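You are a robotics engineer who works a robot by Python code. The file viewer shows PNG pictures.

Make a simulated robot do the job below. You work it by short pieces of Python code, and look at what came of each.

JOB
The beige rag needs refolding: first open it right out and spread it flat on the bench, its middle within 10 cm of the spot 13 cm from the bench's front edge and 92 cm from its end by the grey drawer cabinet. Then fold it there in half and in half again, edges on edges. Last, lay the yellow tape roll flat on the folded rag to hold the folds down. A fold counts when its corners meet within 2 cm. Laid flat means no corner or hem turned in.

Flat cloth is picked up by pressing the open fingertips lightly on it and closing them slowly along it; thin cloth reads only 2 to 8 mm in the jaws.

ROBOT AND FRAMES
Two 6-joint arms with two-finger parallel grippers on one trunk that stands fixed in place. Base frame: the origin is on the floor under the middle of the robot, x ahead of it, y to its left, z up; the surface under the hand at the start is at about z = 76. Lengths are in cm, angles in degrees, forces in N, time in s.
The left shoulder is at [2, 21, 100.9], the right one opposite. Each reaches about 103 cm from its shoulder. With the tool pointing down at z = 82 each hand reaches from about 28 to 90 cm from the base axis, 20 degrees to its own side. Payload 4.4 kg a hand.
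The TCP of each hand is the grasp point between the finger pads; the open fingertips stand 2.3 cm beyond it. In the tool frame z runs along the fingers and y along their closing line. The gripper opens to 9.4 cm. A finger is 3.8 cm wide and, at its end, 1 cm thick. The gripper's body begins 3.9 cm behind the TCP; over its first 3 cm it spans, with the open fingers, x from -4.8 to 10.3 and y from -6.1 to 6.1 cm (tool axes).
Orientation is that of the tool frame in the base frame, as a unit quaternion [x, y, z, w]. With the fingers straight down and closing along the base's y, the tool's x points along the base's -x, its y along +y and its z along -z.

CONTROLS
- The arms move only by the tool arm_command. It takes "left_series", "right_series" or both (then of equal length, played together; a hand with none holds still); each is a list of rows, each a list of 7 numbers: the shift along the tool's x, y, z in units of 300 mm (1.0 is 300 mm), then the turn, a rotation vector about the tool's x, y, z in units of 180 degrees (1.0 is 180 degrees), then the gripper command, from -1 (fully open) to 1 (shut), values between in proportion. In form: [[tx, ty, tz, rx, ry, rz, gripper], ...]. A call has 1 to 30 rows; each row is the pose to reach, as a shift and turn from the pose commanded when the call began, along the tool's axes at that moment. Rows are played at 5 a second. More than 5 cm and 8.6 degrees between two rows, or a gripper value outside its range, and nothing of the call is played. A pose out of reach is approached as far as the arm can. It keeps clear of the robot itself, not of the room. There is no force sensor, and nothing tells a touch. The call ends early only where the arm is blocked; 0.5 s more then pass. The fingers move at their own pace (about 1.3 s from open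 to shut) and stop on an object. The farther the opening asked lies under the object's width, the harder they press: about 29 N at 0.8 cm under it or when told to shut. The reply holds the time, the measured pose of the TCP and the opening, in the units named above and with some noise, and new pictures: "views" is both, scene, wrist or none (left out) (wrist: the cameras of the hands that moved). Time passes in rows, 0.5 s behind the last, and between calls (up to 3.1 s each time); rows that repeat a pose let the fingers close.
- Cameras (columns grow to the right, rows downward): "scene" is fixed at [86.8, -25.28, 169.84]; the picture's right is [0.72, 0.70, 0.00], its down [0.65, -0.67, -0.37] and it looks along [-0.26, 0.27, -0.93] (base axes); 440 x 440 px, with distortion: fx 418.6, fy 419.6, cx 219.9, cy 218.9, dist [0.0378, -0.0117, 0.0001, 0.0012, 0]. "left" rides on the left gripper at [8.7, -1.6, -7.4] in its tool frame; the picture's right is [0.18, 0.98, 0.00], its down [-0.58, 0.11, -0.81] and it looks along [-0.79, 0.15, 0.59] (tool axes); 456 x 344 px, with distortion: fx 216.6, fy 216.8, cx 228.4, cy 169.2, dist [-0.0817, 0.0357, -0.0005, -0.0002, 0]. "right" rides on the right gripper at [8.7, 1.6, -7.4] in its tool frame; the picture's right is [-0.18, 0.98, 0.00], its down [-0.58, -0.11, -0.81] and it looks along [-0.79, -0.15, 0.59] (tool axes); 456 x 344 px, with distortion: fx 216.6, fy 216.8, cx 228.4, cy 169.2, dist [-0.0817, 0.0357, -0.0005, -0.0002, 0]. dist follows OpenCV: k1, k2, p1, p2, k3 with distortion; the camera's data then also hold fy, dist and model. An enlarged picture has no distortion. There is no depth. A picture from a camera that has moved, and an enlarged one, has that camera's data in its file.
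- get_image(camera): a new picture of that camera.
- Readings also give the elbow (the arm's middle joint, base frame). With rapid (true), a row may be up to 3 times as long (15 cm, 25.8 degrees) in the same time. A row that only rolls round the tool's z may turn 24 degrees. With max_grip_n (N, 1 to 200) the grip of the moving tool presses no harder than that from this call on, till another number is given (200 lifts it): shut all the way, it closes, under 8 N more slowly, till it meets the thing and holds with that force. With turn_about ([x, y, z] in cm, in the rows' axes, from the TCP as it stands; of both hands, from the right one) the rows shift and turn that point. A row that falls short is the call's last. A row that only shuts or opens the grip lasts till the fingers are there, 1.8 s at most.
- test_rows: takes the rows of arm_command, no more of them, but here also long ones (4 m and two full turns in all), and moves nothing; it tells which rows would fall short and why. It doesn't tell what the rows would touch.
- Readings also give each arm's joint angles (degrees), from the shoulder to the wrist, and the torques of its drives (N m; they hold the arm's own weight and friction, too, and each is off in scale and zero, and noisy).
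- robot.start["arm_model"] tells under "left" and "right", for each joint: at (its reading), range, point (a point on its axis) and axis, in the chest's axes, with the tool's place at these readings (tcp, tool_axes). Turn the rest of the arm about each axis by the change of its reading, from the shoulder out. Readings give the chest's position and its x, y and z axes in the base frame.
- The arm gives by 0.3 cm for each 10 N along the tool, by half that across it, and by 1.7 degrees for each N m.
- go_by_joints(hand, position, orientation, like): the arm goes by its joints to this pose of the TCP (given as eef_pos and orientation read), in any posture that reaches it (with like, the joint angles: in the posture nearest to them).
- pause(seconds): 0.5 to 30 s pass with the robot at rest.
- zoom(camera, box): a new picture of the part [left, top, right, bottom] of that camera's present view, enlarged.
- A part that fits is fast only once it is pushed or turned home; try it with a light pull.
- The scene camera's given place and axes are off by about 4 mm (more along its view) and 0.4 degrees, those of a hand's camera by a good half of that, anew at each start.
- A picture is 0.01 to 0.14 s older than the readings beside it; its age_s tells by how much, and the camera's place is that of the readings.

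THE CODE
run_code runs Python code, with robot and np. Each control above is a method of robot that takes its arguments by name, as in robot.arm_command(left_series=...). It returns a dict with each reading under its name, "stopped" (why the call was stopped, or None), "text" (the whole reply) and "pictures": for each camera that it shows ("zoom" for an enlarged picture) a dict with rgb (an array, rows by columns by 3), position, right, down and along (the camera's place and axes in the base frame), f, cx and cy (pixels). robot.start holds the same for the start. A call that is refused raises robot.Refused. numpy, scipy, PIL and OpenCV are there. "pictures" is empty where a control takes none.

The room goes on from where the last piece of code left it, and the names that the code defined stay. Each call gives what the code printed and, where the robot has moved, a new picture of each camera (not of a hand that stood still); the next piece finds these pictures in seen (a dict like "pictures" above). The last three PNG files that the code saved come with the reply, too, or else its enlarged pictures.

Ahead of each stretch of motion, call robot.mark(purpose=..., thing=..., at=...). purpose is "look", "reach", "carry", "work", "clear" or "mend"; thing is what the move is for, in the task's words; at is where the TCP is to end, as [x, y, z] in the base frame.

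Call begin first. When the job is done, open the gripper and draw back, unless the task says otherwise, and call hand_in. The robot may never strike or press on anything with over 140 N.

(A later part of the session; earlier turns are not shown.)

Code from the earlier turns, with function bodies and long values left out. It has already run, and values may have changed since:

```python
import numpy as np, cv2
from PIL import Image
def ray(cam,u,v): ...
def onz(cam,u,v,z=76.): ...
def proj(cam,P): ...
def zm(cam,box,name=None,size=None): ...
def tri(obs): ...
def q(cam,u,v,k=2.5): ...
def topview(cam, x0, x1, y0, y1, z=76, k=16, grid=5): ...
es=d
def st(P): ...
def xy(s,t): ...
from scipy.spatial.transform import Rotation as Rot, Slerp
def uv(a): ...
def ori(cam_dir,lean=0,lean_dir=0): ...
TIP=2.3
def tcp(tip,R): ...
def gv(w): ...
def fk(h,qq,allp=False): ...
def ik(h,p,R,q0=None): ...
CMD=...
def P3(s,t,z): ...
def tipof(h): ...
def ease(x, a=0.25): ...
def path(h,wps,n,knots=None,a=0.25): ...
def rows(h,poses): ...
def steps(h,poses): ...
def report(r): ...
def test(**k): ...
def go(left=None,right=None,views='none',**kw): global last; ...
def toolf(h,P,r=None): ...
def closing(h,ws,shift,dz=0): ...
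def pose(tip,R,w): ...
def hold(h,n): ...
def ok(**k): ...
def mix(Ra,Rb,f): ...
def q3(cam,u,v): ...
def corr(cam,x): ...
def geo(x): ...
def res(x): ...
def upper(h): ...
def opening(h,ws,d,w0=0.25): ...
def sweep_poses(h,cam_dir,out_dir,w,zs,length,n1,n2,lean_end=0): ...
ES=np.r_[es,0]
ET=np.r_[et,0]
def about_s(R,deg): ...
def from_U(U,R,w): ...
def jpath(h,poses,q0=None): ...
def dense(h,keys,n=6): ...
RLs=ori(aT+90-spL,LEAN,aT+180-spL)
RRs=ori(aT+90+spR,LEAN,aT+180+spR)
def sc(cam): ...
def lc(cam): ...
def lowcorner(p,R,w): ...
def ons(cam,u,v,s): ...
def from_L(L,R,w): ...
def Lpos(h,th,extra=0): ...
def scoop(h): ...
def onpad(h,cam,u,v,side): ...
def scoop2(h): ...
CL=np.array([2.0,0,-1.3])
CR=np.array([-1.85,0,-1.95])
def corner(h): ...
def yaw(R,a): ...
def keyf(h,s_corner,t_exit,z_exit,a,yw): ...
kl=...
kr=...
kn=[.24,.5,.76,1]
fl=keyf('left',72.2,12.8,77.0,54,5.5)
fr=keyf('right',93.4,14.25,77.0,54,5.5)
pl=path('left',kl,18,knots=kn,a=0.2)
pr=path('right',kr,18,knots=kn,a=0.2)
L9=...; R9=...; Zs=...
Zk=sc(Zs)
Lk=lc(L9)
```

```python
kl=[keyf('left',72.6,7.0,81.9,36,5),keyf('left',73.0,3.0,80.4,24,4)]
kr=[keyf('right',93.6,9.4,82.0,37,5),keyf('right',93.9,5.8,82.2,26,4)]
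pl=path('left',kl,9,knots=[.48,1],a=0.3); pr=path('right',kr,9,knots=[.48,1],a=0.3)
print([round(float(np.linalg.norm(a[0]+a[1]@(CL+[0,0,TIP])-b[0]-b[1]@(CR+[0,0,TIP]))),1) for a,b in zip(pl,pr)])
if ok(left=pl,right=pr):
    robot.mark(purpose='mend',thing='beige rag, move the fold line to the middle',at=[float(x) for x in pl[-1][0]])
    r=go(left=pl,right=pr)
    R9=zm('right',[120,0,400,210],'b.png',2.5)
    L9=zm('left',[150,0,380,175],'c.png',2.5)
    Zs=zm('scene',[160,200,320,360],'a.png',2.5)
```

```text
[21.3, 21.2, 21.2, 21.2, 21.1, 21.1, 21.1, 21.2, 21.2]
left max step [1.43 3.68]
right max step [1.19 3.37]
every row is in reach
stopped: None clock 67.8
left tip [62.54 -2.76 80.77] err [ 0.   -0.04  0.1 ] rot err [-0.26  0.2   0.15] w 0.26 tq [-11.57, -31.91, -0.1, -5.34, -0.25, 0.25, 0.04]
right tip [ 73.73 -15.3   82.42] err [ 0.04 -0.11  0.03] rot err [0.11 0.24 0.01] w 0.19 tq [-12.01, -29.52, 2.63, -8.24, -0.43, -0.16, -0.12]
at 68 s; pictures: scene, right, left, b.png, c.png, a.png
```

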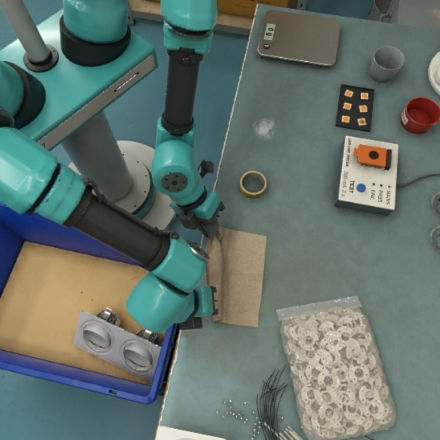

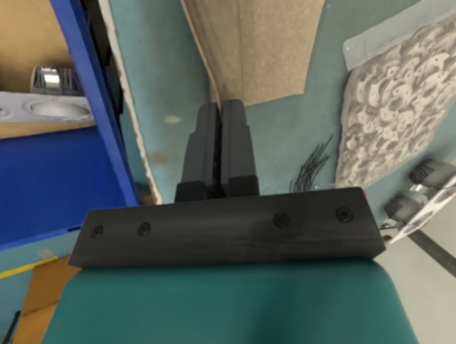

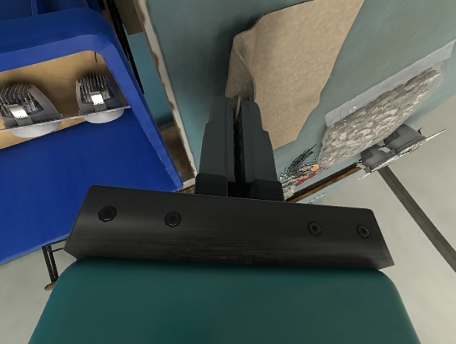

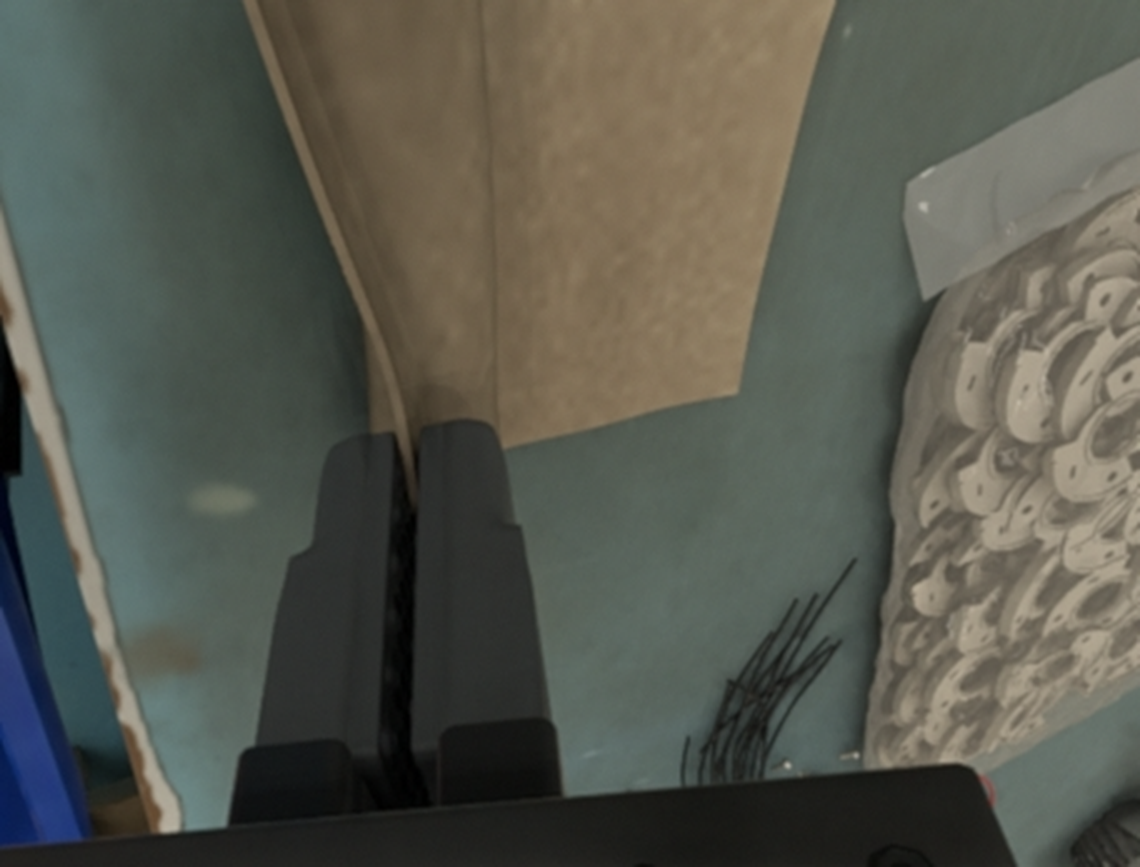

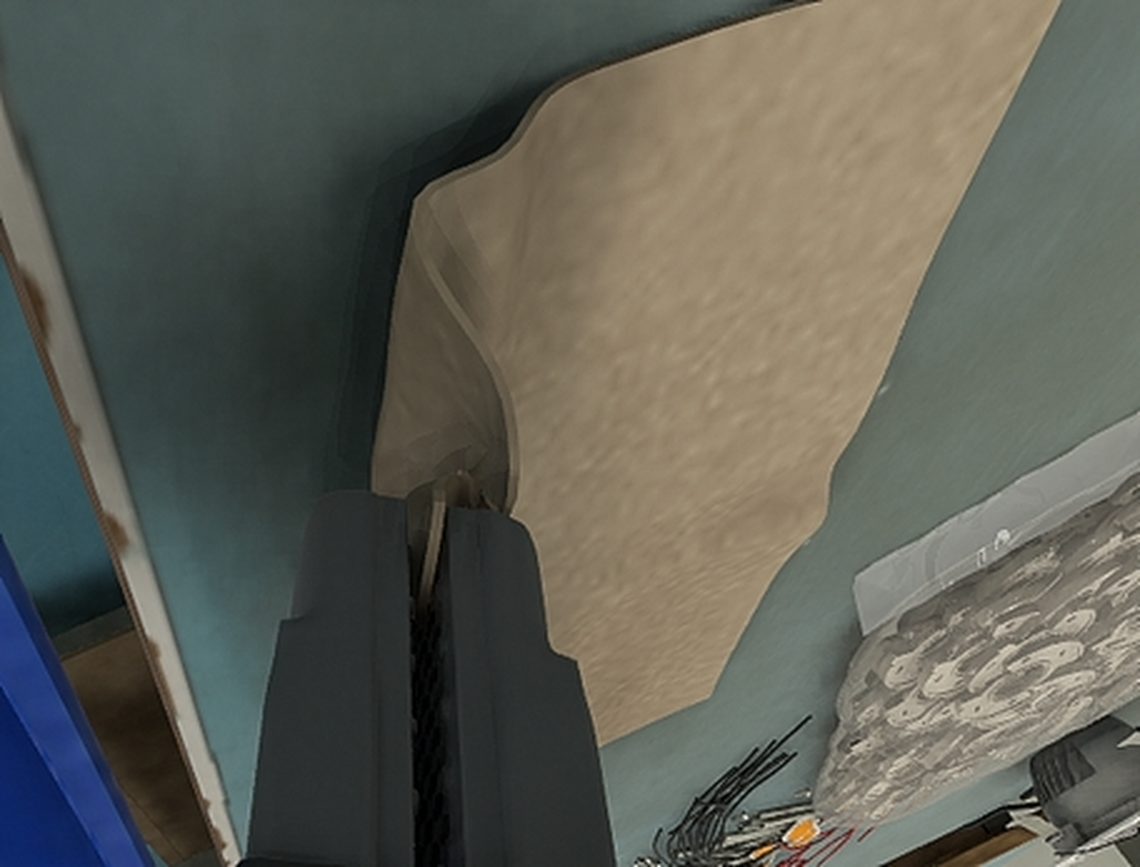

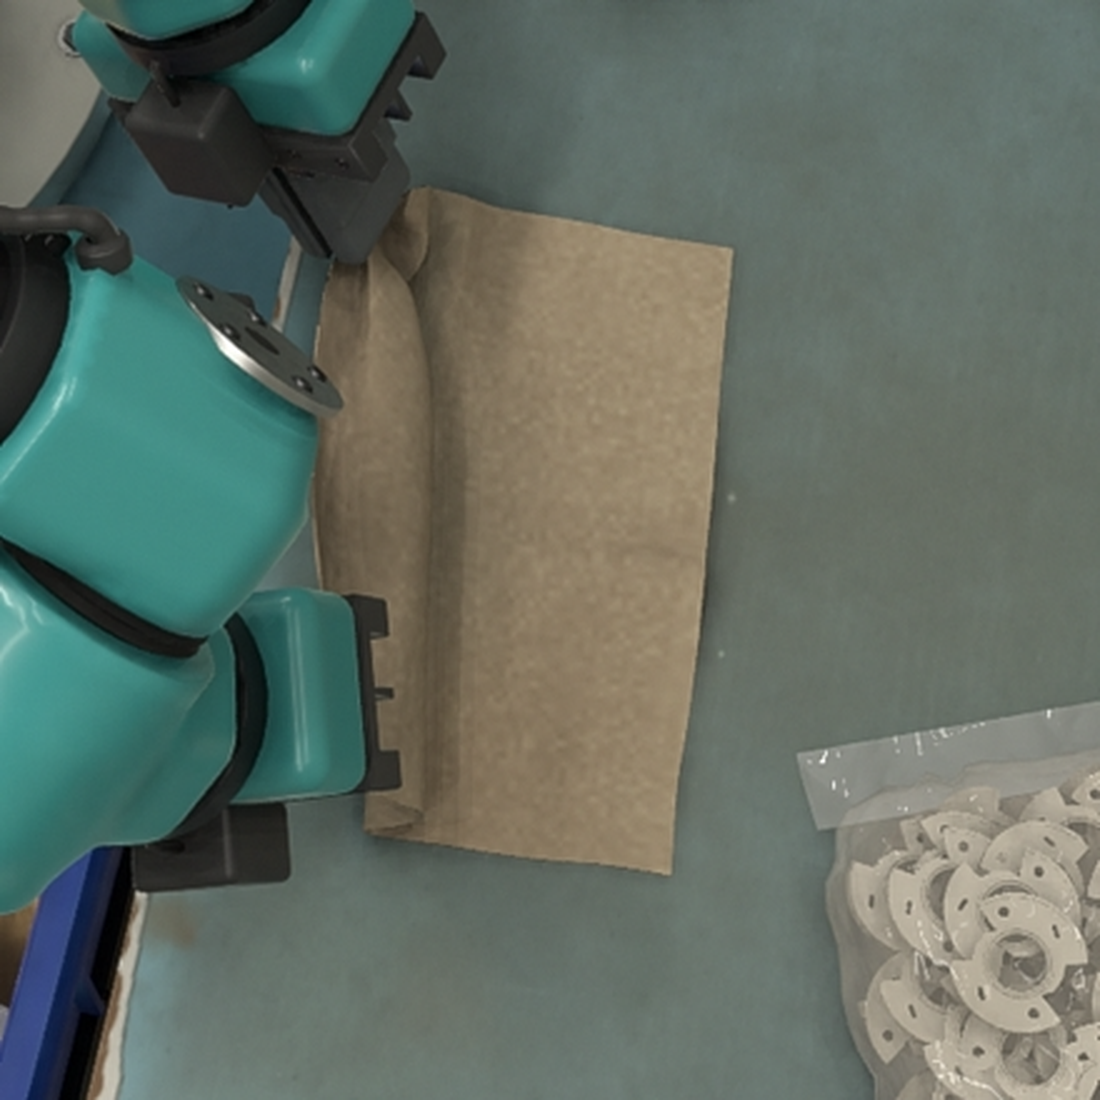

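```python
Zk=sc(Zs); Lk=lc(L9)
print('FL',st(onz(*q(Zk,733,249),76.13)),'FR',st(onz(*q(R9,738,394),76.13)),st(onz(*q(Zk,671,875),76.13)),'fold R',st(onz(*q(Zk,365,830),76.7)))
for u,v in [(700,38),(560,85),(510,148),(422,195),(430,265),(505,385),(515,490)]:
    print('L side',(u,v),[ons(*q(Lk,u,v),s_)[1:] for s_ in (72.0,72.4,72.8)])
print(tri([q(Lk,420,195),q(Zk,405,195)]))
kl=[keyf('left',72.7,5.6,80.7,32,4),keyf('left',72.4,8.4,80.1,42,4.5),keyf('left',72.2,10.2,78.6,49,4.5)]
kr=[keyf('right',93.7,8.6,82.0,34,4),keyf('right',93.45,11.2,80.9,43,4.5),keyf('right',93.25,12.9,78.9,50,4.5)]
pl=path('left',kl,12,knots=[.33,.68,1],a=0.25); pr=path('right',kr,12,knots=[.33,.68,1],a=0.25)
print([round(float(np.linalg.norm(a[0]+a[1]@(CL+[0,0,TIP])-b[0]-b[1]@(CR+[0,0,TIP]))),1) for a,b in zip(pl,pr)])
if ok(left=pl,right=pr):
    robot.mark(purpose='work',thing='beige rag, first fold',at=[float(x) for x in pr[-1][0]])
    r=go(left=pl,right=pr)
    R9=zm('right',[120,0,400,210],'b.png',2.5)
    L9=zm('left',[130,10,360,185],'c.png',2.5)
```

```text
FL [72.16 14.86] FR [93.31 16.26] [93.41 16.47] fold R [94.14  6.67]
L side (700, 38) [array([ 8.21, 76.58]), array([ 8.7 , 76.01]), array([ 9.18, 75.44])]
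L side (560, 85) [array([ 6.25, 76.71]), array([ 6.63, 76.14]), array([ 7.02, 75.58])]
L side (510, 148) [array([ 5.22, 77.46]), array([ 5.55, 76.94]), array([ 5.87, 76.41])]
L side (422, 195) [array([ 3.99, 77.77]), array([ 4.26, 77.26]), array([ 4.52, 76.76])]
L side (430, 265) [array([ 3.61, 78.76]), array([ 3.86, 78.31]), array([ 4.1 , 77.86])]
L side (505, 385) [array([ 3.57, 80.54]), array([ 3.81, 80.18]), array([ 4.05, 79.83])]
L side (515, 490) [array([ 3.07, 81.73]), array([ 3.28, 81.44]), array([ 3.49, 81.14])]
(array([62.34,  0.14, 77.12]), [0.48, 0.48])
[21.2, 21.2, 21.3, 21.3, 21.3, 21.3, 21.3, 21.3, 21.3, 21.3, 21.3, 21.3]
left max step [1.09 3.18]
right max step [1.04 2.86]
every row is in reach
stopped: None clock 70.6
left tip [68.43  1.81 78.99] err [ 0.04 -0.07 -0.13] rot err [-0.06  0.02 -0.03] w 0.26 tq [-12.68, -35.26, 0.3, -6.92, -0.71, -0.22, 0.14]
right tip [ 79.42 -10.95  79.28] err [-0.05 -0.12  0.04] rot err [ 0.11 -0.11  0.04] w 0.19 tq [-13.74, -35.46, 2.76, -9.2, -0.79, 0.03, -0.2]
at 71 s; pictures: scene, right, left, b.png, c.png
```

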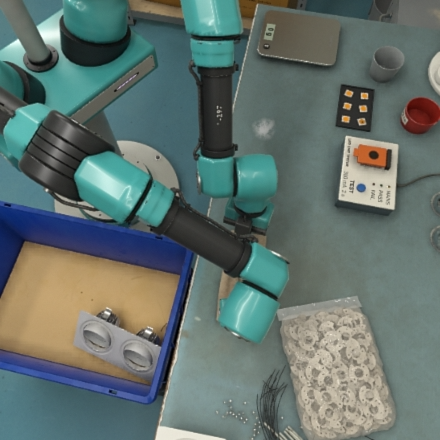

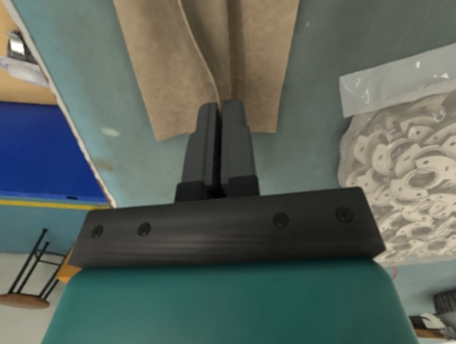

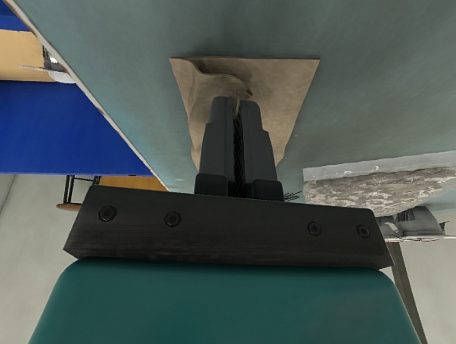

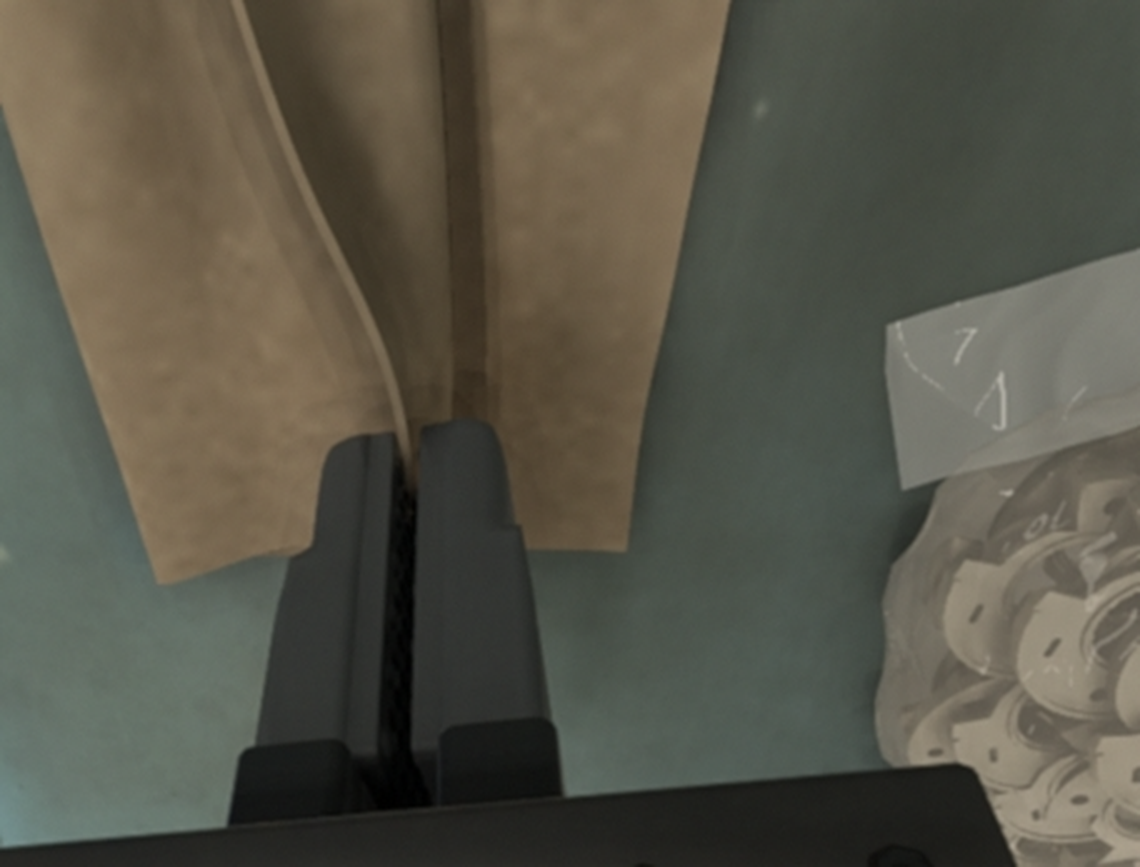

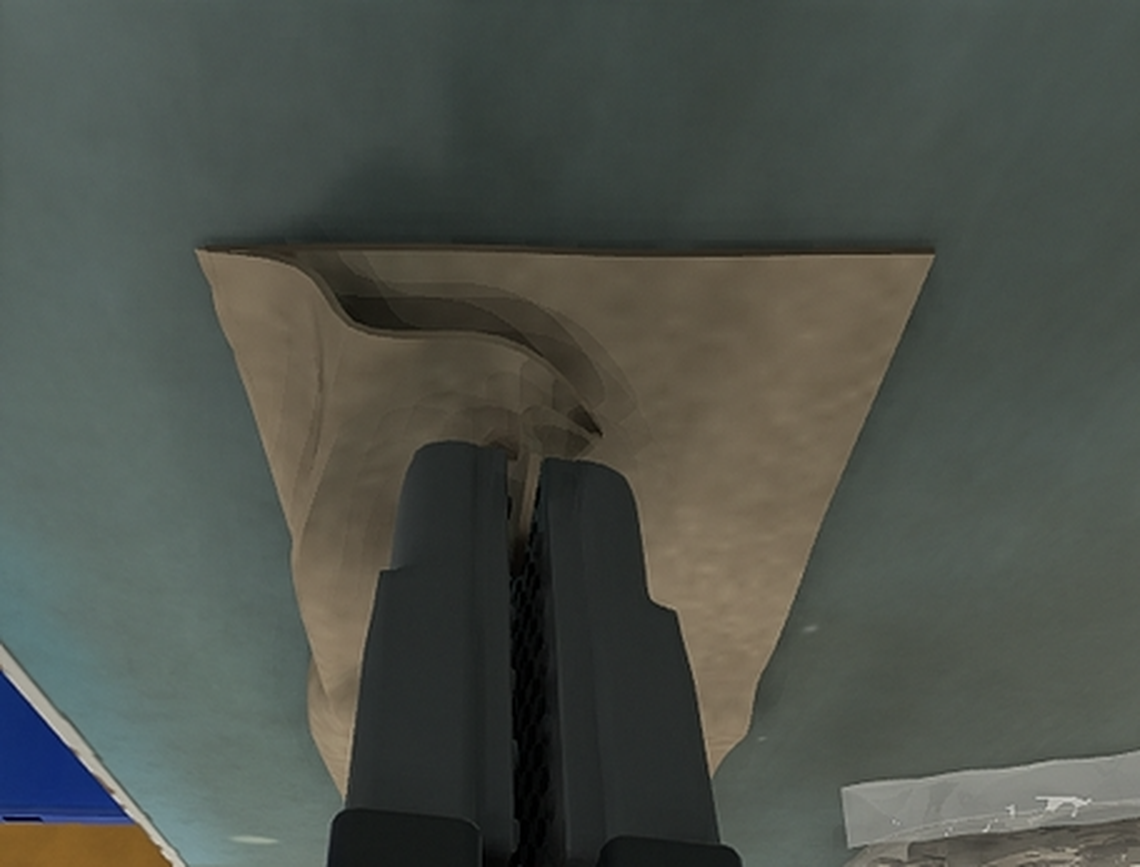

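```python
Lk=lc(L9)
print('FL',st(onz(*q(Lk,935,255),76.13)),'FR',st(onz(*q(R9,627,551),76.13)))
for z_ in (76.3,76.7): print('fold L',st(onz(*q(Lk,196,250),z_)),'fold R',st(onz(*q(R9,159,584),z_)))
pp=[]
for u,v in [(196,250),(300,268),(355,327),(500,340),(560,385),(601,433),(530,410),(528,455),(520,540)]:
    pp.append(ons(*q(Lk,u,v),72.35)[1:]); print('L side',(u,v),pp[-1])
print(np.cumsum(np.linalg.norm(np.diff(pp,axis=0),axis=1)))
print('fold line',[st(onz(*q(Lk,u,v),76.6)) for u,v in [(235,350),(292,540),(312,650),(310,730)]],[st(onz(*q(R9,u,v),76.7)) for u,v in [(0,100),(80,350)]])
print('far edge',[st(onz(*q(Lk,u,v),76.13)) for u,v in [(880,390),(800,590),(750,740)]],[st(onz(*q(R9,u,v),76.13)) for u,v in [(727,0),(655,370)]])
```

```text
FL [72.2  14.84] FR [93.29 16.09]
fold L [72.31  6.42] fold R [94.59  6.73]
fold L [71.95  6.55] fold R [94.29  6.88]
L side (196, 250) [ 6.41 76.25]
L side (300, 268) [ 7.59 76.47]
L side (355, 327) [ 8.26 77.31]
L side (500, 340) [ 9.85 77.43]
L side (560, 385) [10.5  78.03]
L side (601, 433) [10.93 78.66]
L side (530, 410) [10.17 78.38]
L side (528, 455) [10.15 78.97]
L side (520, 540) [10.06 80.03]
[1.21 2.27 3.88 4.76 5.52 6.32 6.91 7.97]
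fold line [array([73.47,  6.66]), array([77.44,  6.79]), array([81.03,  6.66]), array([84.75,  6.15])] [array([86.42,  6.13]), array([89.73,  6.41])]
far edge [array([74.34, 15.05]), array([79.29, 15.55]), array([85.91, 16.47])] [array([84.89, 15.67]), array([89.71, 15.83])]
at 71 s; pictures: none, as the robot has not moved
```

```python
La=zm('left',[162,42,222,88],'a.png',2.5)
Lb_=zm('left',[205,60,275,120],'b.png',2.5)
Zs=zm('scene',[195,205,295,305],'c.png',2.2)
```

```text
at 71 s; pictures: a.png, b.png, c.png
```

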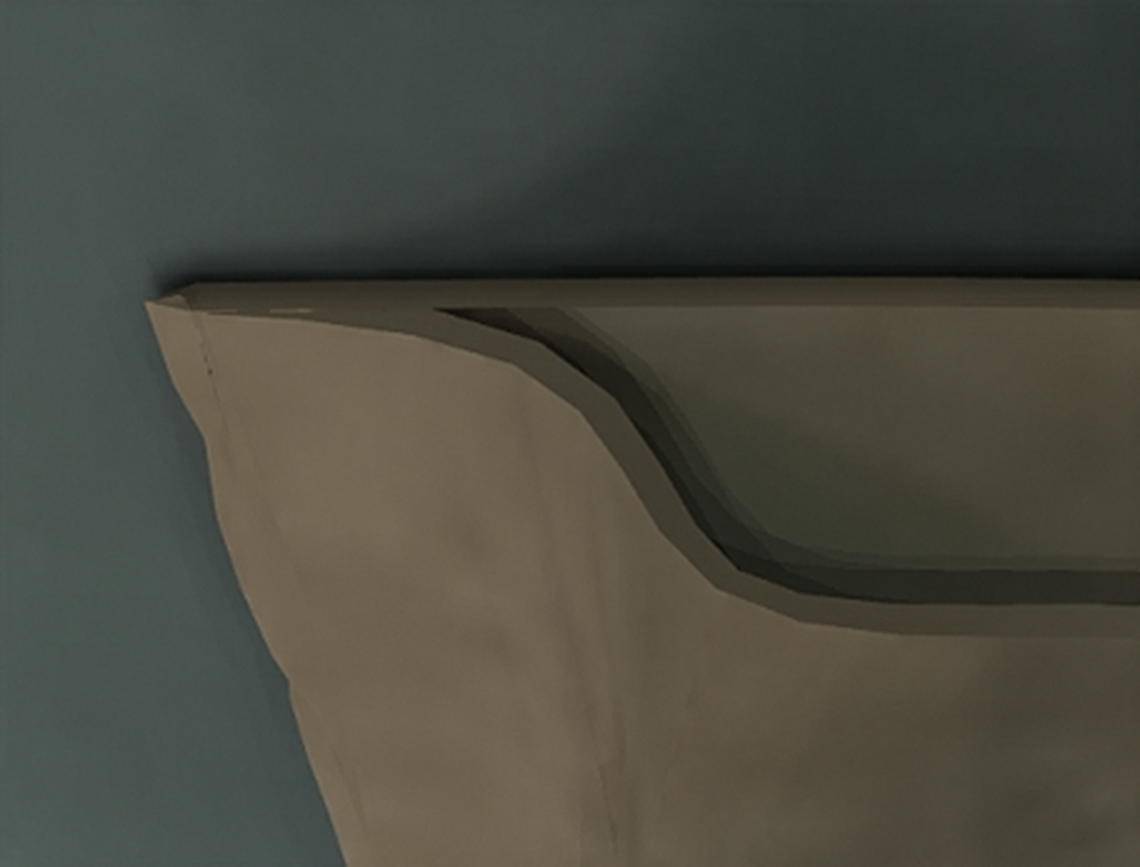

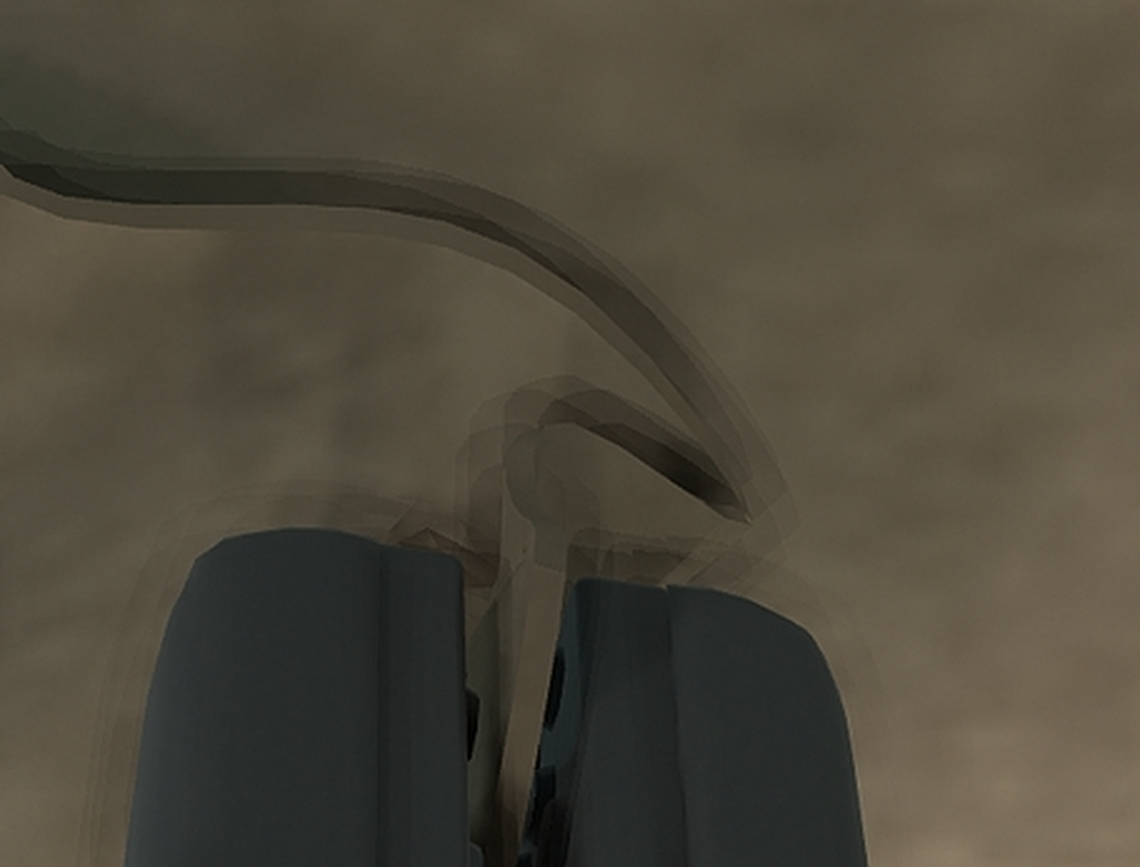

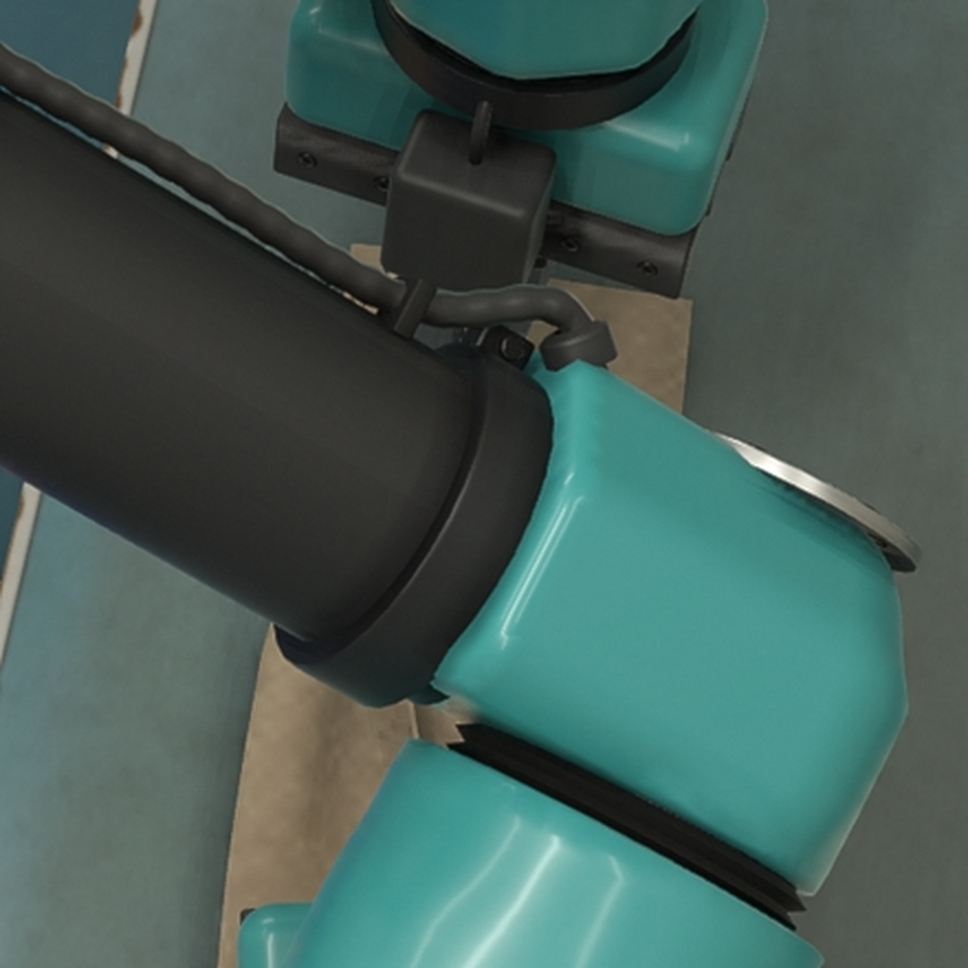

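```python
k=keyf('left',72.2,11.0,77.4,53,4.5)
pl=path('left',[k],4,a=0.4); pl+=[(pl[-1][0],pl[-1][1],3.2)]
if ok(left=pl):
    robot.mark(purpose='mend',thing='beige rag, let go of the bunched left corner',at=[float(x) for x in pl[-1][0]])
    r=go(left=pl)
    L9=zm('left',[150,40,330,176],'a.png',2.5)
    Lb_=zm('left',[195,70,275,150],'b.png',2.5)
```

```text
left max step [0.57 1.48]
every row is in reach
stopped: None clock 72.0
left tip [69.05  2.28 77.98] err [-0.05 -0.04  0.03] rot err [-0.06 -0.12 -0.19] w 3.19 tq [-13.1, -36.91, 0.08, -7.34, -0.59, -0.28, 0.13]
right tip [ 79.41 -10.96  79.29] err [-0.06 -0.13  0.05] rot err [ 0.25 -0.03 -0.11] w 0.19 tq [-13.69, -35.1, 2.41, -9.63, -0.68, 0.12, -0.21]
at 72 s; pictures: scene, left, a.png, b.png
```

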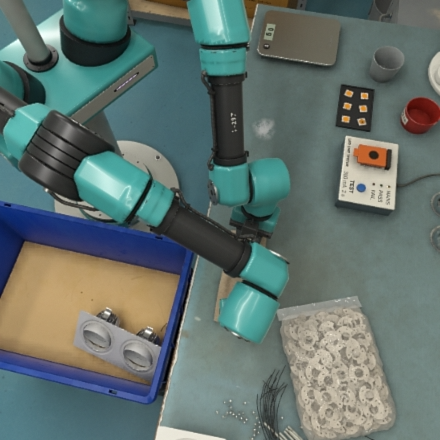

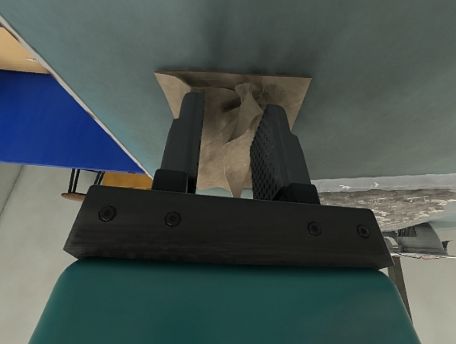

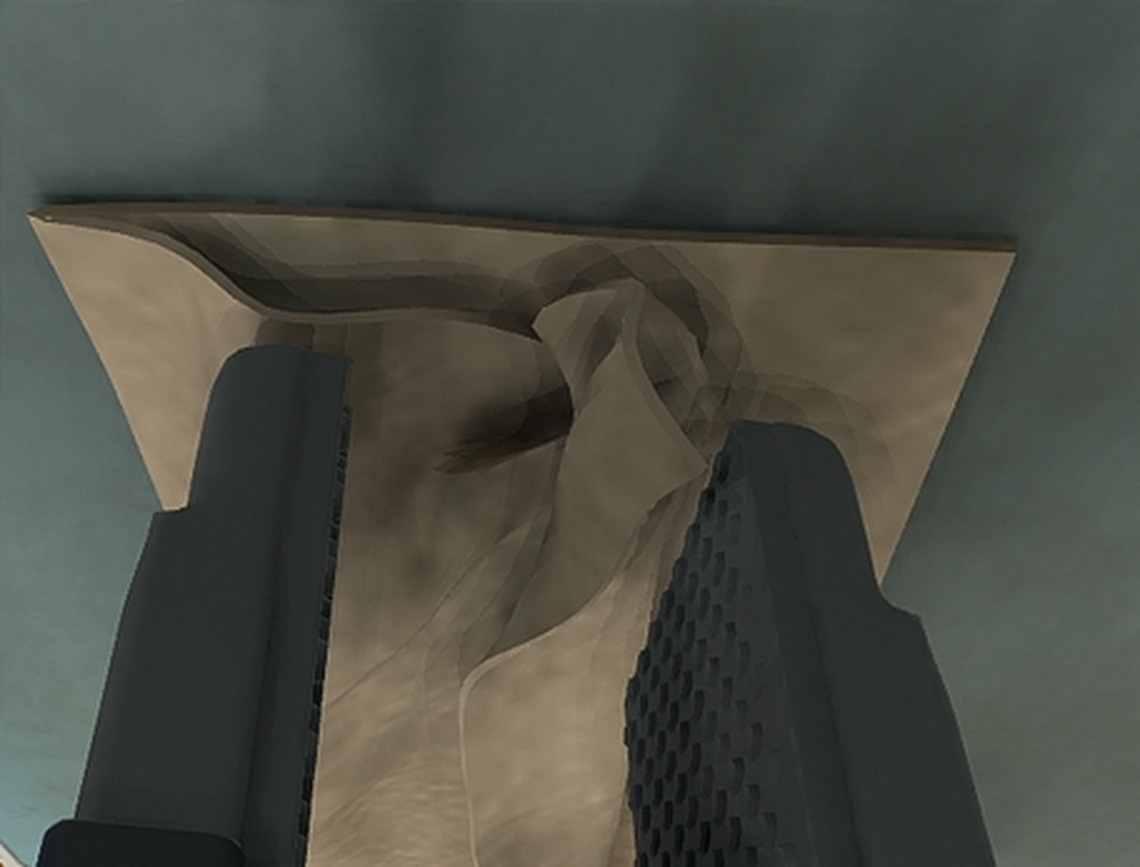

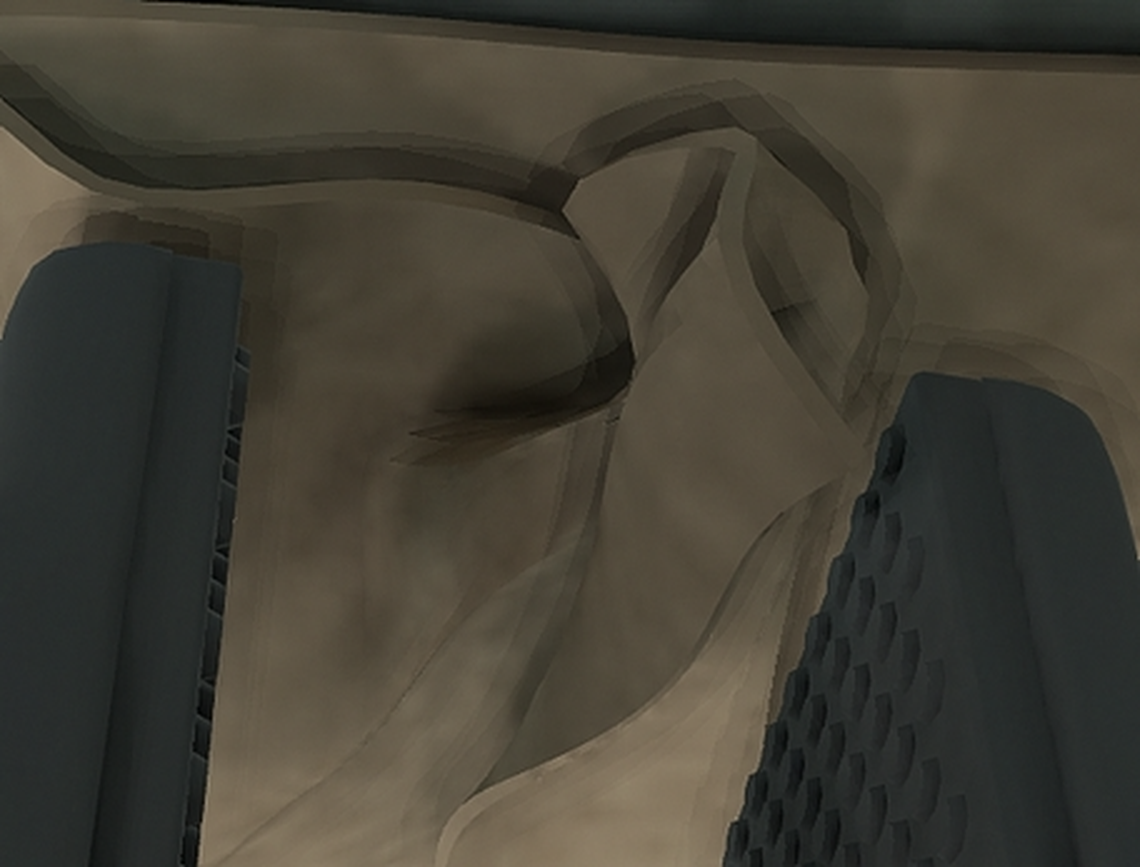

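```python
Lk=lc(L9)
for n,(u,v) in dict(corner=(707,466),mid=(630,350),B=(638,283),A=(535,320),edge=(540,340),edge2=(440,315),edge3=(275,317),V1=(160,245),apex=(29,214),spike=(440,468),conv=(570,425),hem1=(660,503),hem2=(590,600),hem3=(470,680)).items():
    print(n,[ons(*q(Lk,u,v),s_)[1:] for s_ in ((72.0,72.5,73.0) if n[:3] not in('hem','spi','con') else (73,74,75,76))])
print('FL',st(onz(*q(Lk,1015,252),76.13)),st(tipof('left')),tipof('left')[2],CMD['left']['R'].T@np.array([ES,ET,[0,0,1]]).T)
La=zm('left',[212,78,268,124],'a.png',2.5)
im=np.array(Image.open('a.png')).astype(float); im=np.clip((im-30)*2.4,0,255); Image.fromarray(im.astype(np.uint8)).save('a.png')
Zs=zm('scene',[205,205,285,285],'c.png',2.2)
```

```text
corner [array([12.21, 78.69]), array([12.29, 78.33]), array([12.38, 77.96])]
mid [array([11.58, 77.66]), array([11.63, 77.22]), array([11.68, 76.79])]
B [array([11.62, 76.98]), array([11.68, 76.51]), array([11.73, 76.04])]
A [array([10.81, 77.43]), array([10.82, 76.99]), array([10.82, 76.55])]
edge [array([10.86, 77.63]), array([10.87, 77.19]), array([10.88, 76.76])]
edge2 [array([10.06, 77.46]), array([10.02, 77.02]), array([ 9.98, 76.57])]
edge3 [array([ 8.76, 77.61]), array([ 8.64, 77.17]), array([ 8.52, 76.74])]
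V1 [array([ 7.75, 76.98]), array([ 7.57, 76.51]), array([ 7.39, 76.04])]
apex [array([ 6.64, 76.76]), array([ 6.4 , 76.28]), array([ 6.16, 75.8 ])]
spike [array([10.11, 78.19]), array([10.05, 77.48]), array([ 9.98, 76.76]), array([ 9.91, 76.05])]
conv [array([11.19, 77.65]), array([11.24, 76.87]), array([11.29, 76.1 ]), array([11.34, 75.33])]
hem1 [array([11.99, 78.37]), array([12.12, 77.67]), array([12.25, 76.98]), array([12.39, 76.28])]
hem2 [array([11.44, 79.35]), array([11.51, 78.76]), array([11.59, 78.17]), array([11.66, 77.58])]
hem3 [array([10.52, 80.16]), array([10.49, 79.66]), array([10.47, 79.15]), array([10.45, 78.65])]
FL [72.21 14.84] [74.45 10.74] 77.9462988632227 [[-0.95  0.13 -0.27]
 [ 0.14  0.99 -0.02]
 [ 0.27 -0.06 -0.96]]
at 72 s; pictures: a.png, c.png
```

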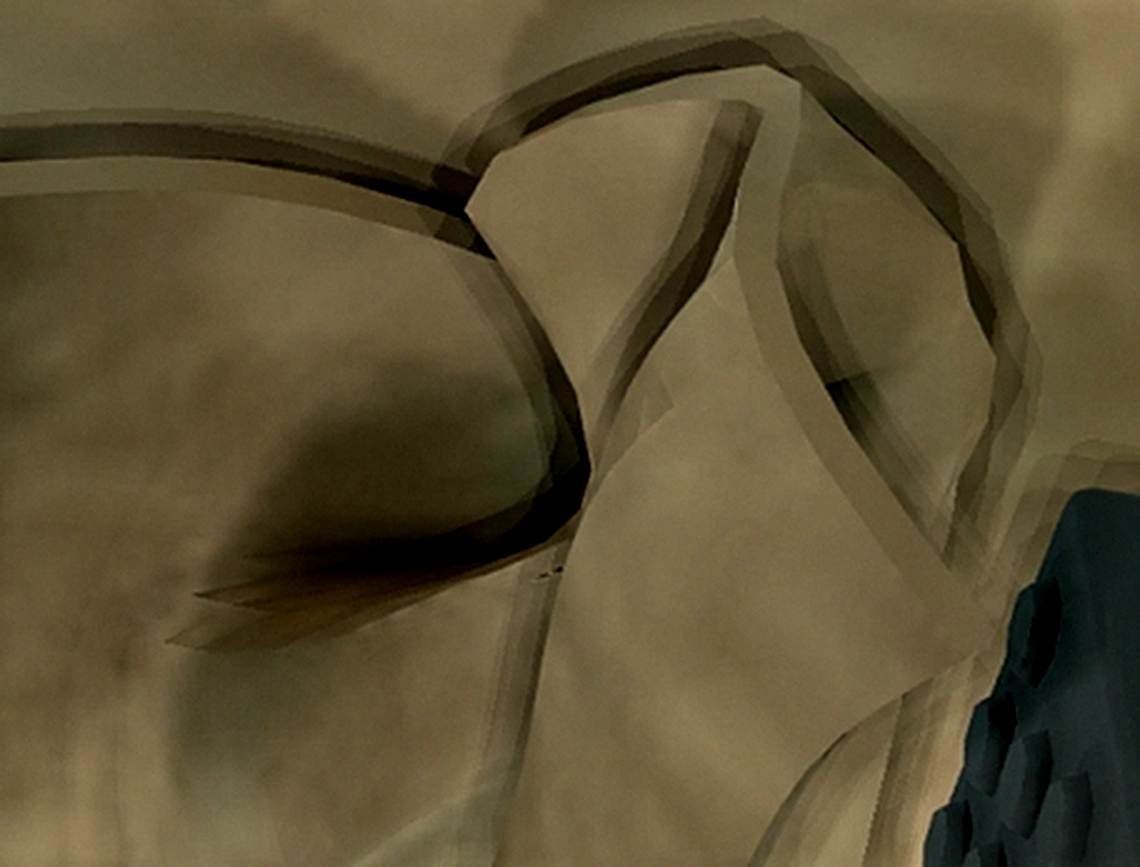

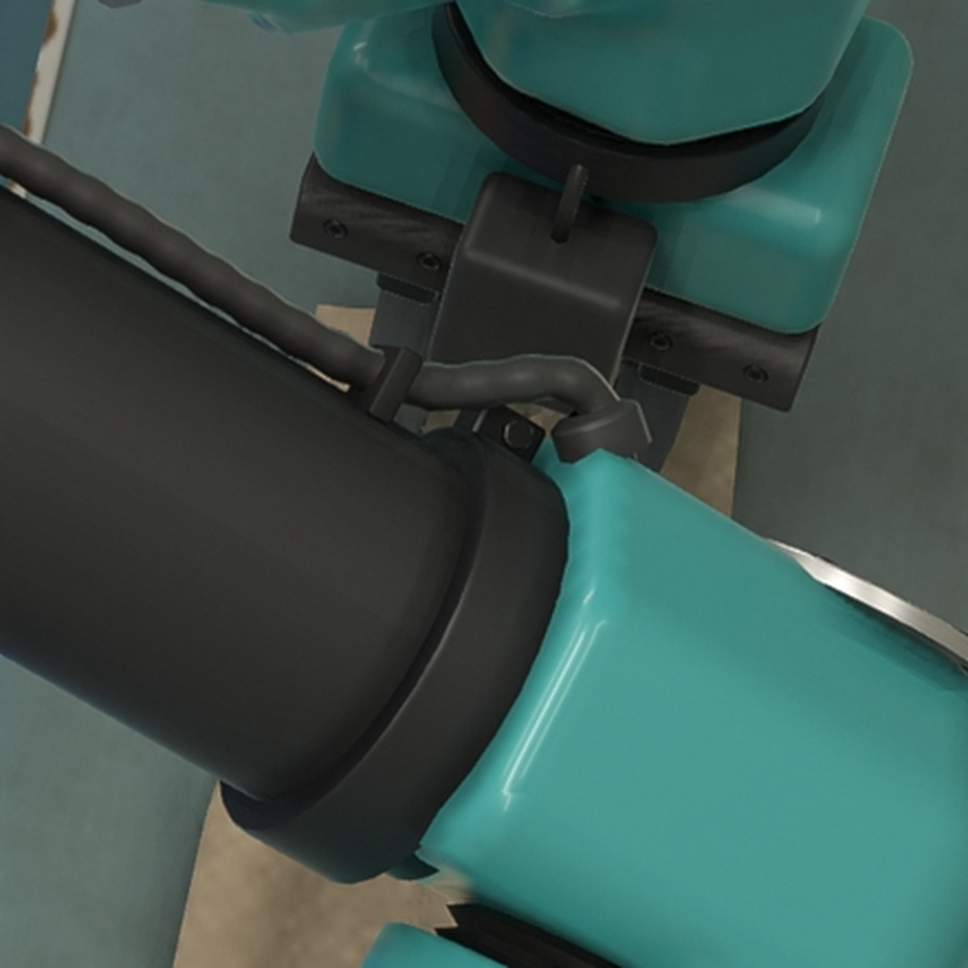

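```python
Rn=yaw(CMD['left']['R'],-9)
tgt=P3(73.95,11.35,77.93)
pl=path('left',[(tgt,Rn,3.2)],3,a=0.3); pl+=[(pl[-1][0],Rn,w) for w in (2.4,1.6,0.9,0,0)]
if ok(left=pl):
    robot.mark(purpose='mend',thing='beige rag, take the left corner afresh',at=[float(x) for x in pl[-1][0]])
    r=go(left=pl)
    L9=zm('left',[150,40,330,176],'a.png',2.5)
    La=zm('left',[205,70,275,125],'b.png',2.5)
```

```text
left max step [0.41 4.29]
every row is in reach
stopped: None clock 84.1
left tip [69.24  3.01 77.94] err [-0.11 -0.07  0.01] rot err [-0.13 -0.16  0.27] w 0.21 tq [-12.98, -37.27, 0.27, -7.34, -0.5, -0.19, 0.1]
right tip [ 79.41 -10.96  79.3 ] err [-0.06 -0.13  0.06] rot err [ 0.25 -0.03 -0.11] w 0.19 tq [-13.47, -35.2, 2.65, -9.38, -0.7, 0.2, -0.15]
at 84 s; pictures: scene, left, a.png, b.png
```

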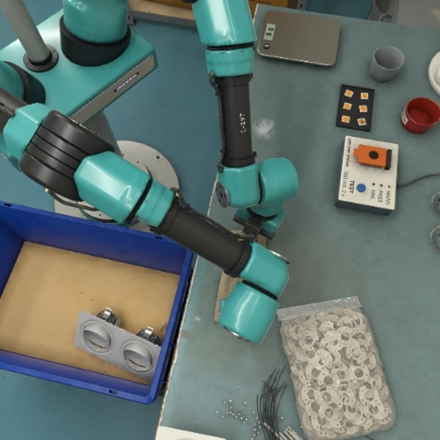

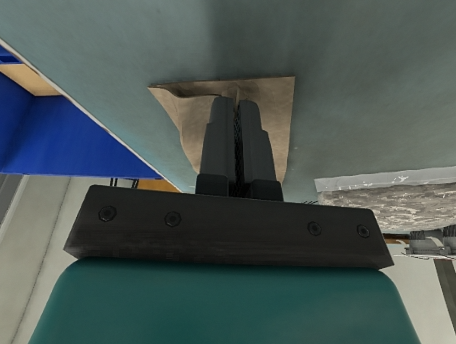

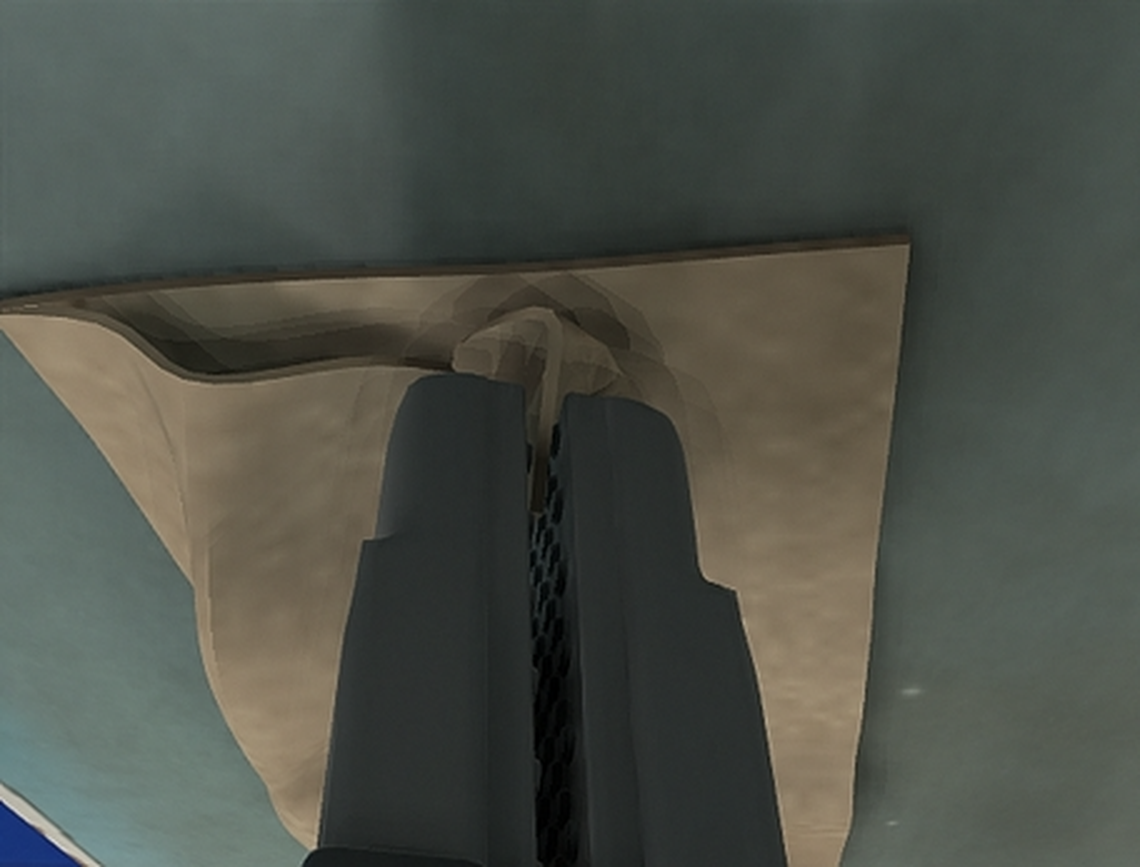

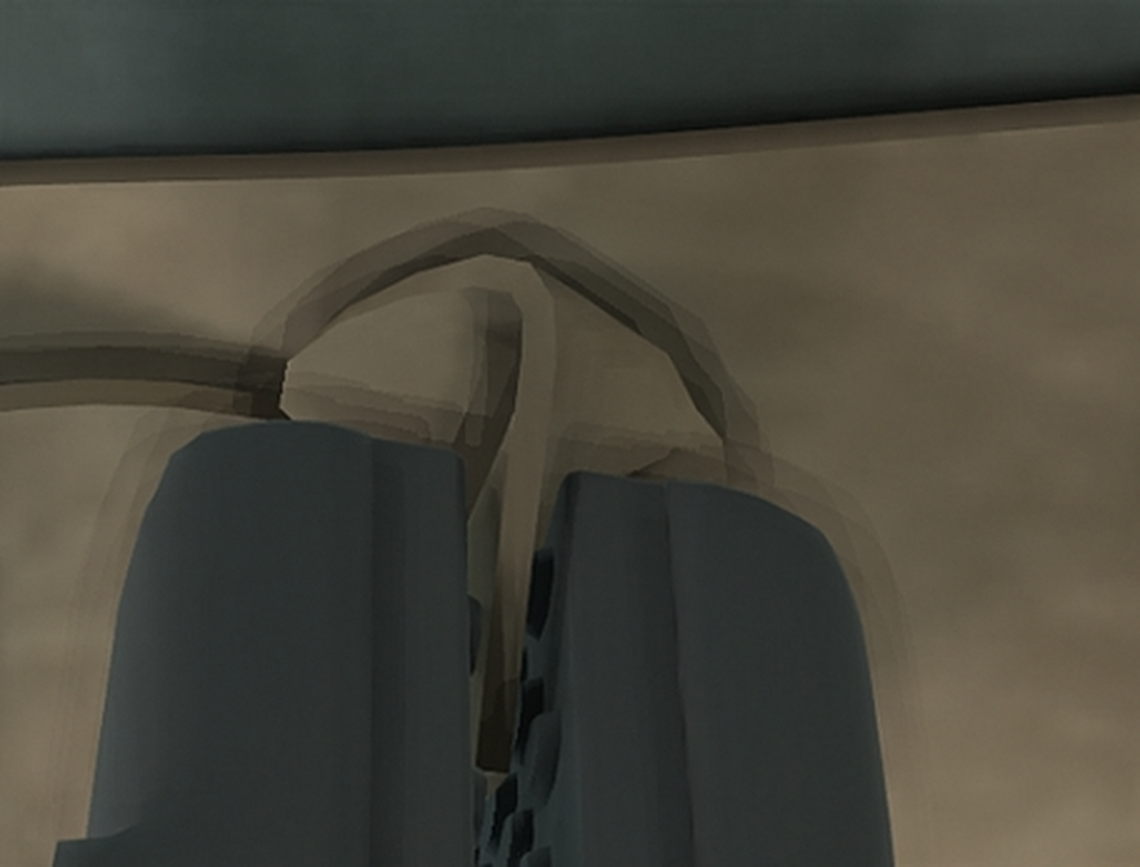

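```python
CL=np.array([1.6,0,-1.15])
kl=[keyf('left',72.5,9.8,82.0,46,1),keyf('left',72.8,5.8,85.4,36,3)]
kr=[keyf('right',93.45,10.8,81.2,43,4.5),keyf('right',93.8,7.0,83.0,33,4)]
pl=path('left',kl,10,knots=[.47,1],a=0.3); pr=path('right',kr,10,knots=[.47,1],a=0.3)
print([round(float(np.linalg.norm(a[0]+a[1]@(CL+[0,0,TIP])-b[0]-b[1]@(CR+[0,0,TIP]))),1) for a,b in zip(pl,pr)])
if ok(left=pl,right=pr):
    robot.mark(purpose='mend',thing='beige rag, draw the pleat out',at=[float(x) for x in pl[-1][0]])
    r=go(left=pl,right=pr)
    L9=zm('left',[150,0,330,136],'a.png',2.5)
    Zs=zm('scene',[160,200,320,360],'b.png',2.5)
```

```text
[21.2, 21.1, 21.0, 21.0, 21.0, 21.0, 21.0, 21.0, 21.1, 21.1]
left max step [1.51 2.75]
right max step [1.22 2.7 ]
every row is in reach
stopped: None clock 86.5
left tip [64.71 -0.77 85.75] err [ 0.01 -0.13  0.03] rot err [ 0.07  0.14 -0.  ] w 0.21 tq [-11.15, -31.51, -0.04, -7.2, -0.47, -0.28, 0.03]
right tip [ 74.85 -14.5   83.14] err [ 0.16 -0.04 -0.1 ] rot err [0.01 0.12 0.12] w 0.19 tq [-12.11, -30.64, 2.36, -8.9, -0.37, -0.13, -0.25]
at 87 s; pictures: scene, right, left, a.png, b.png
```

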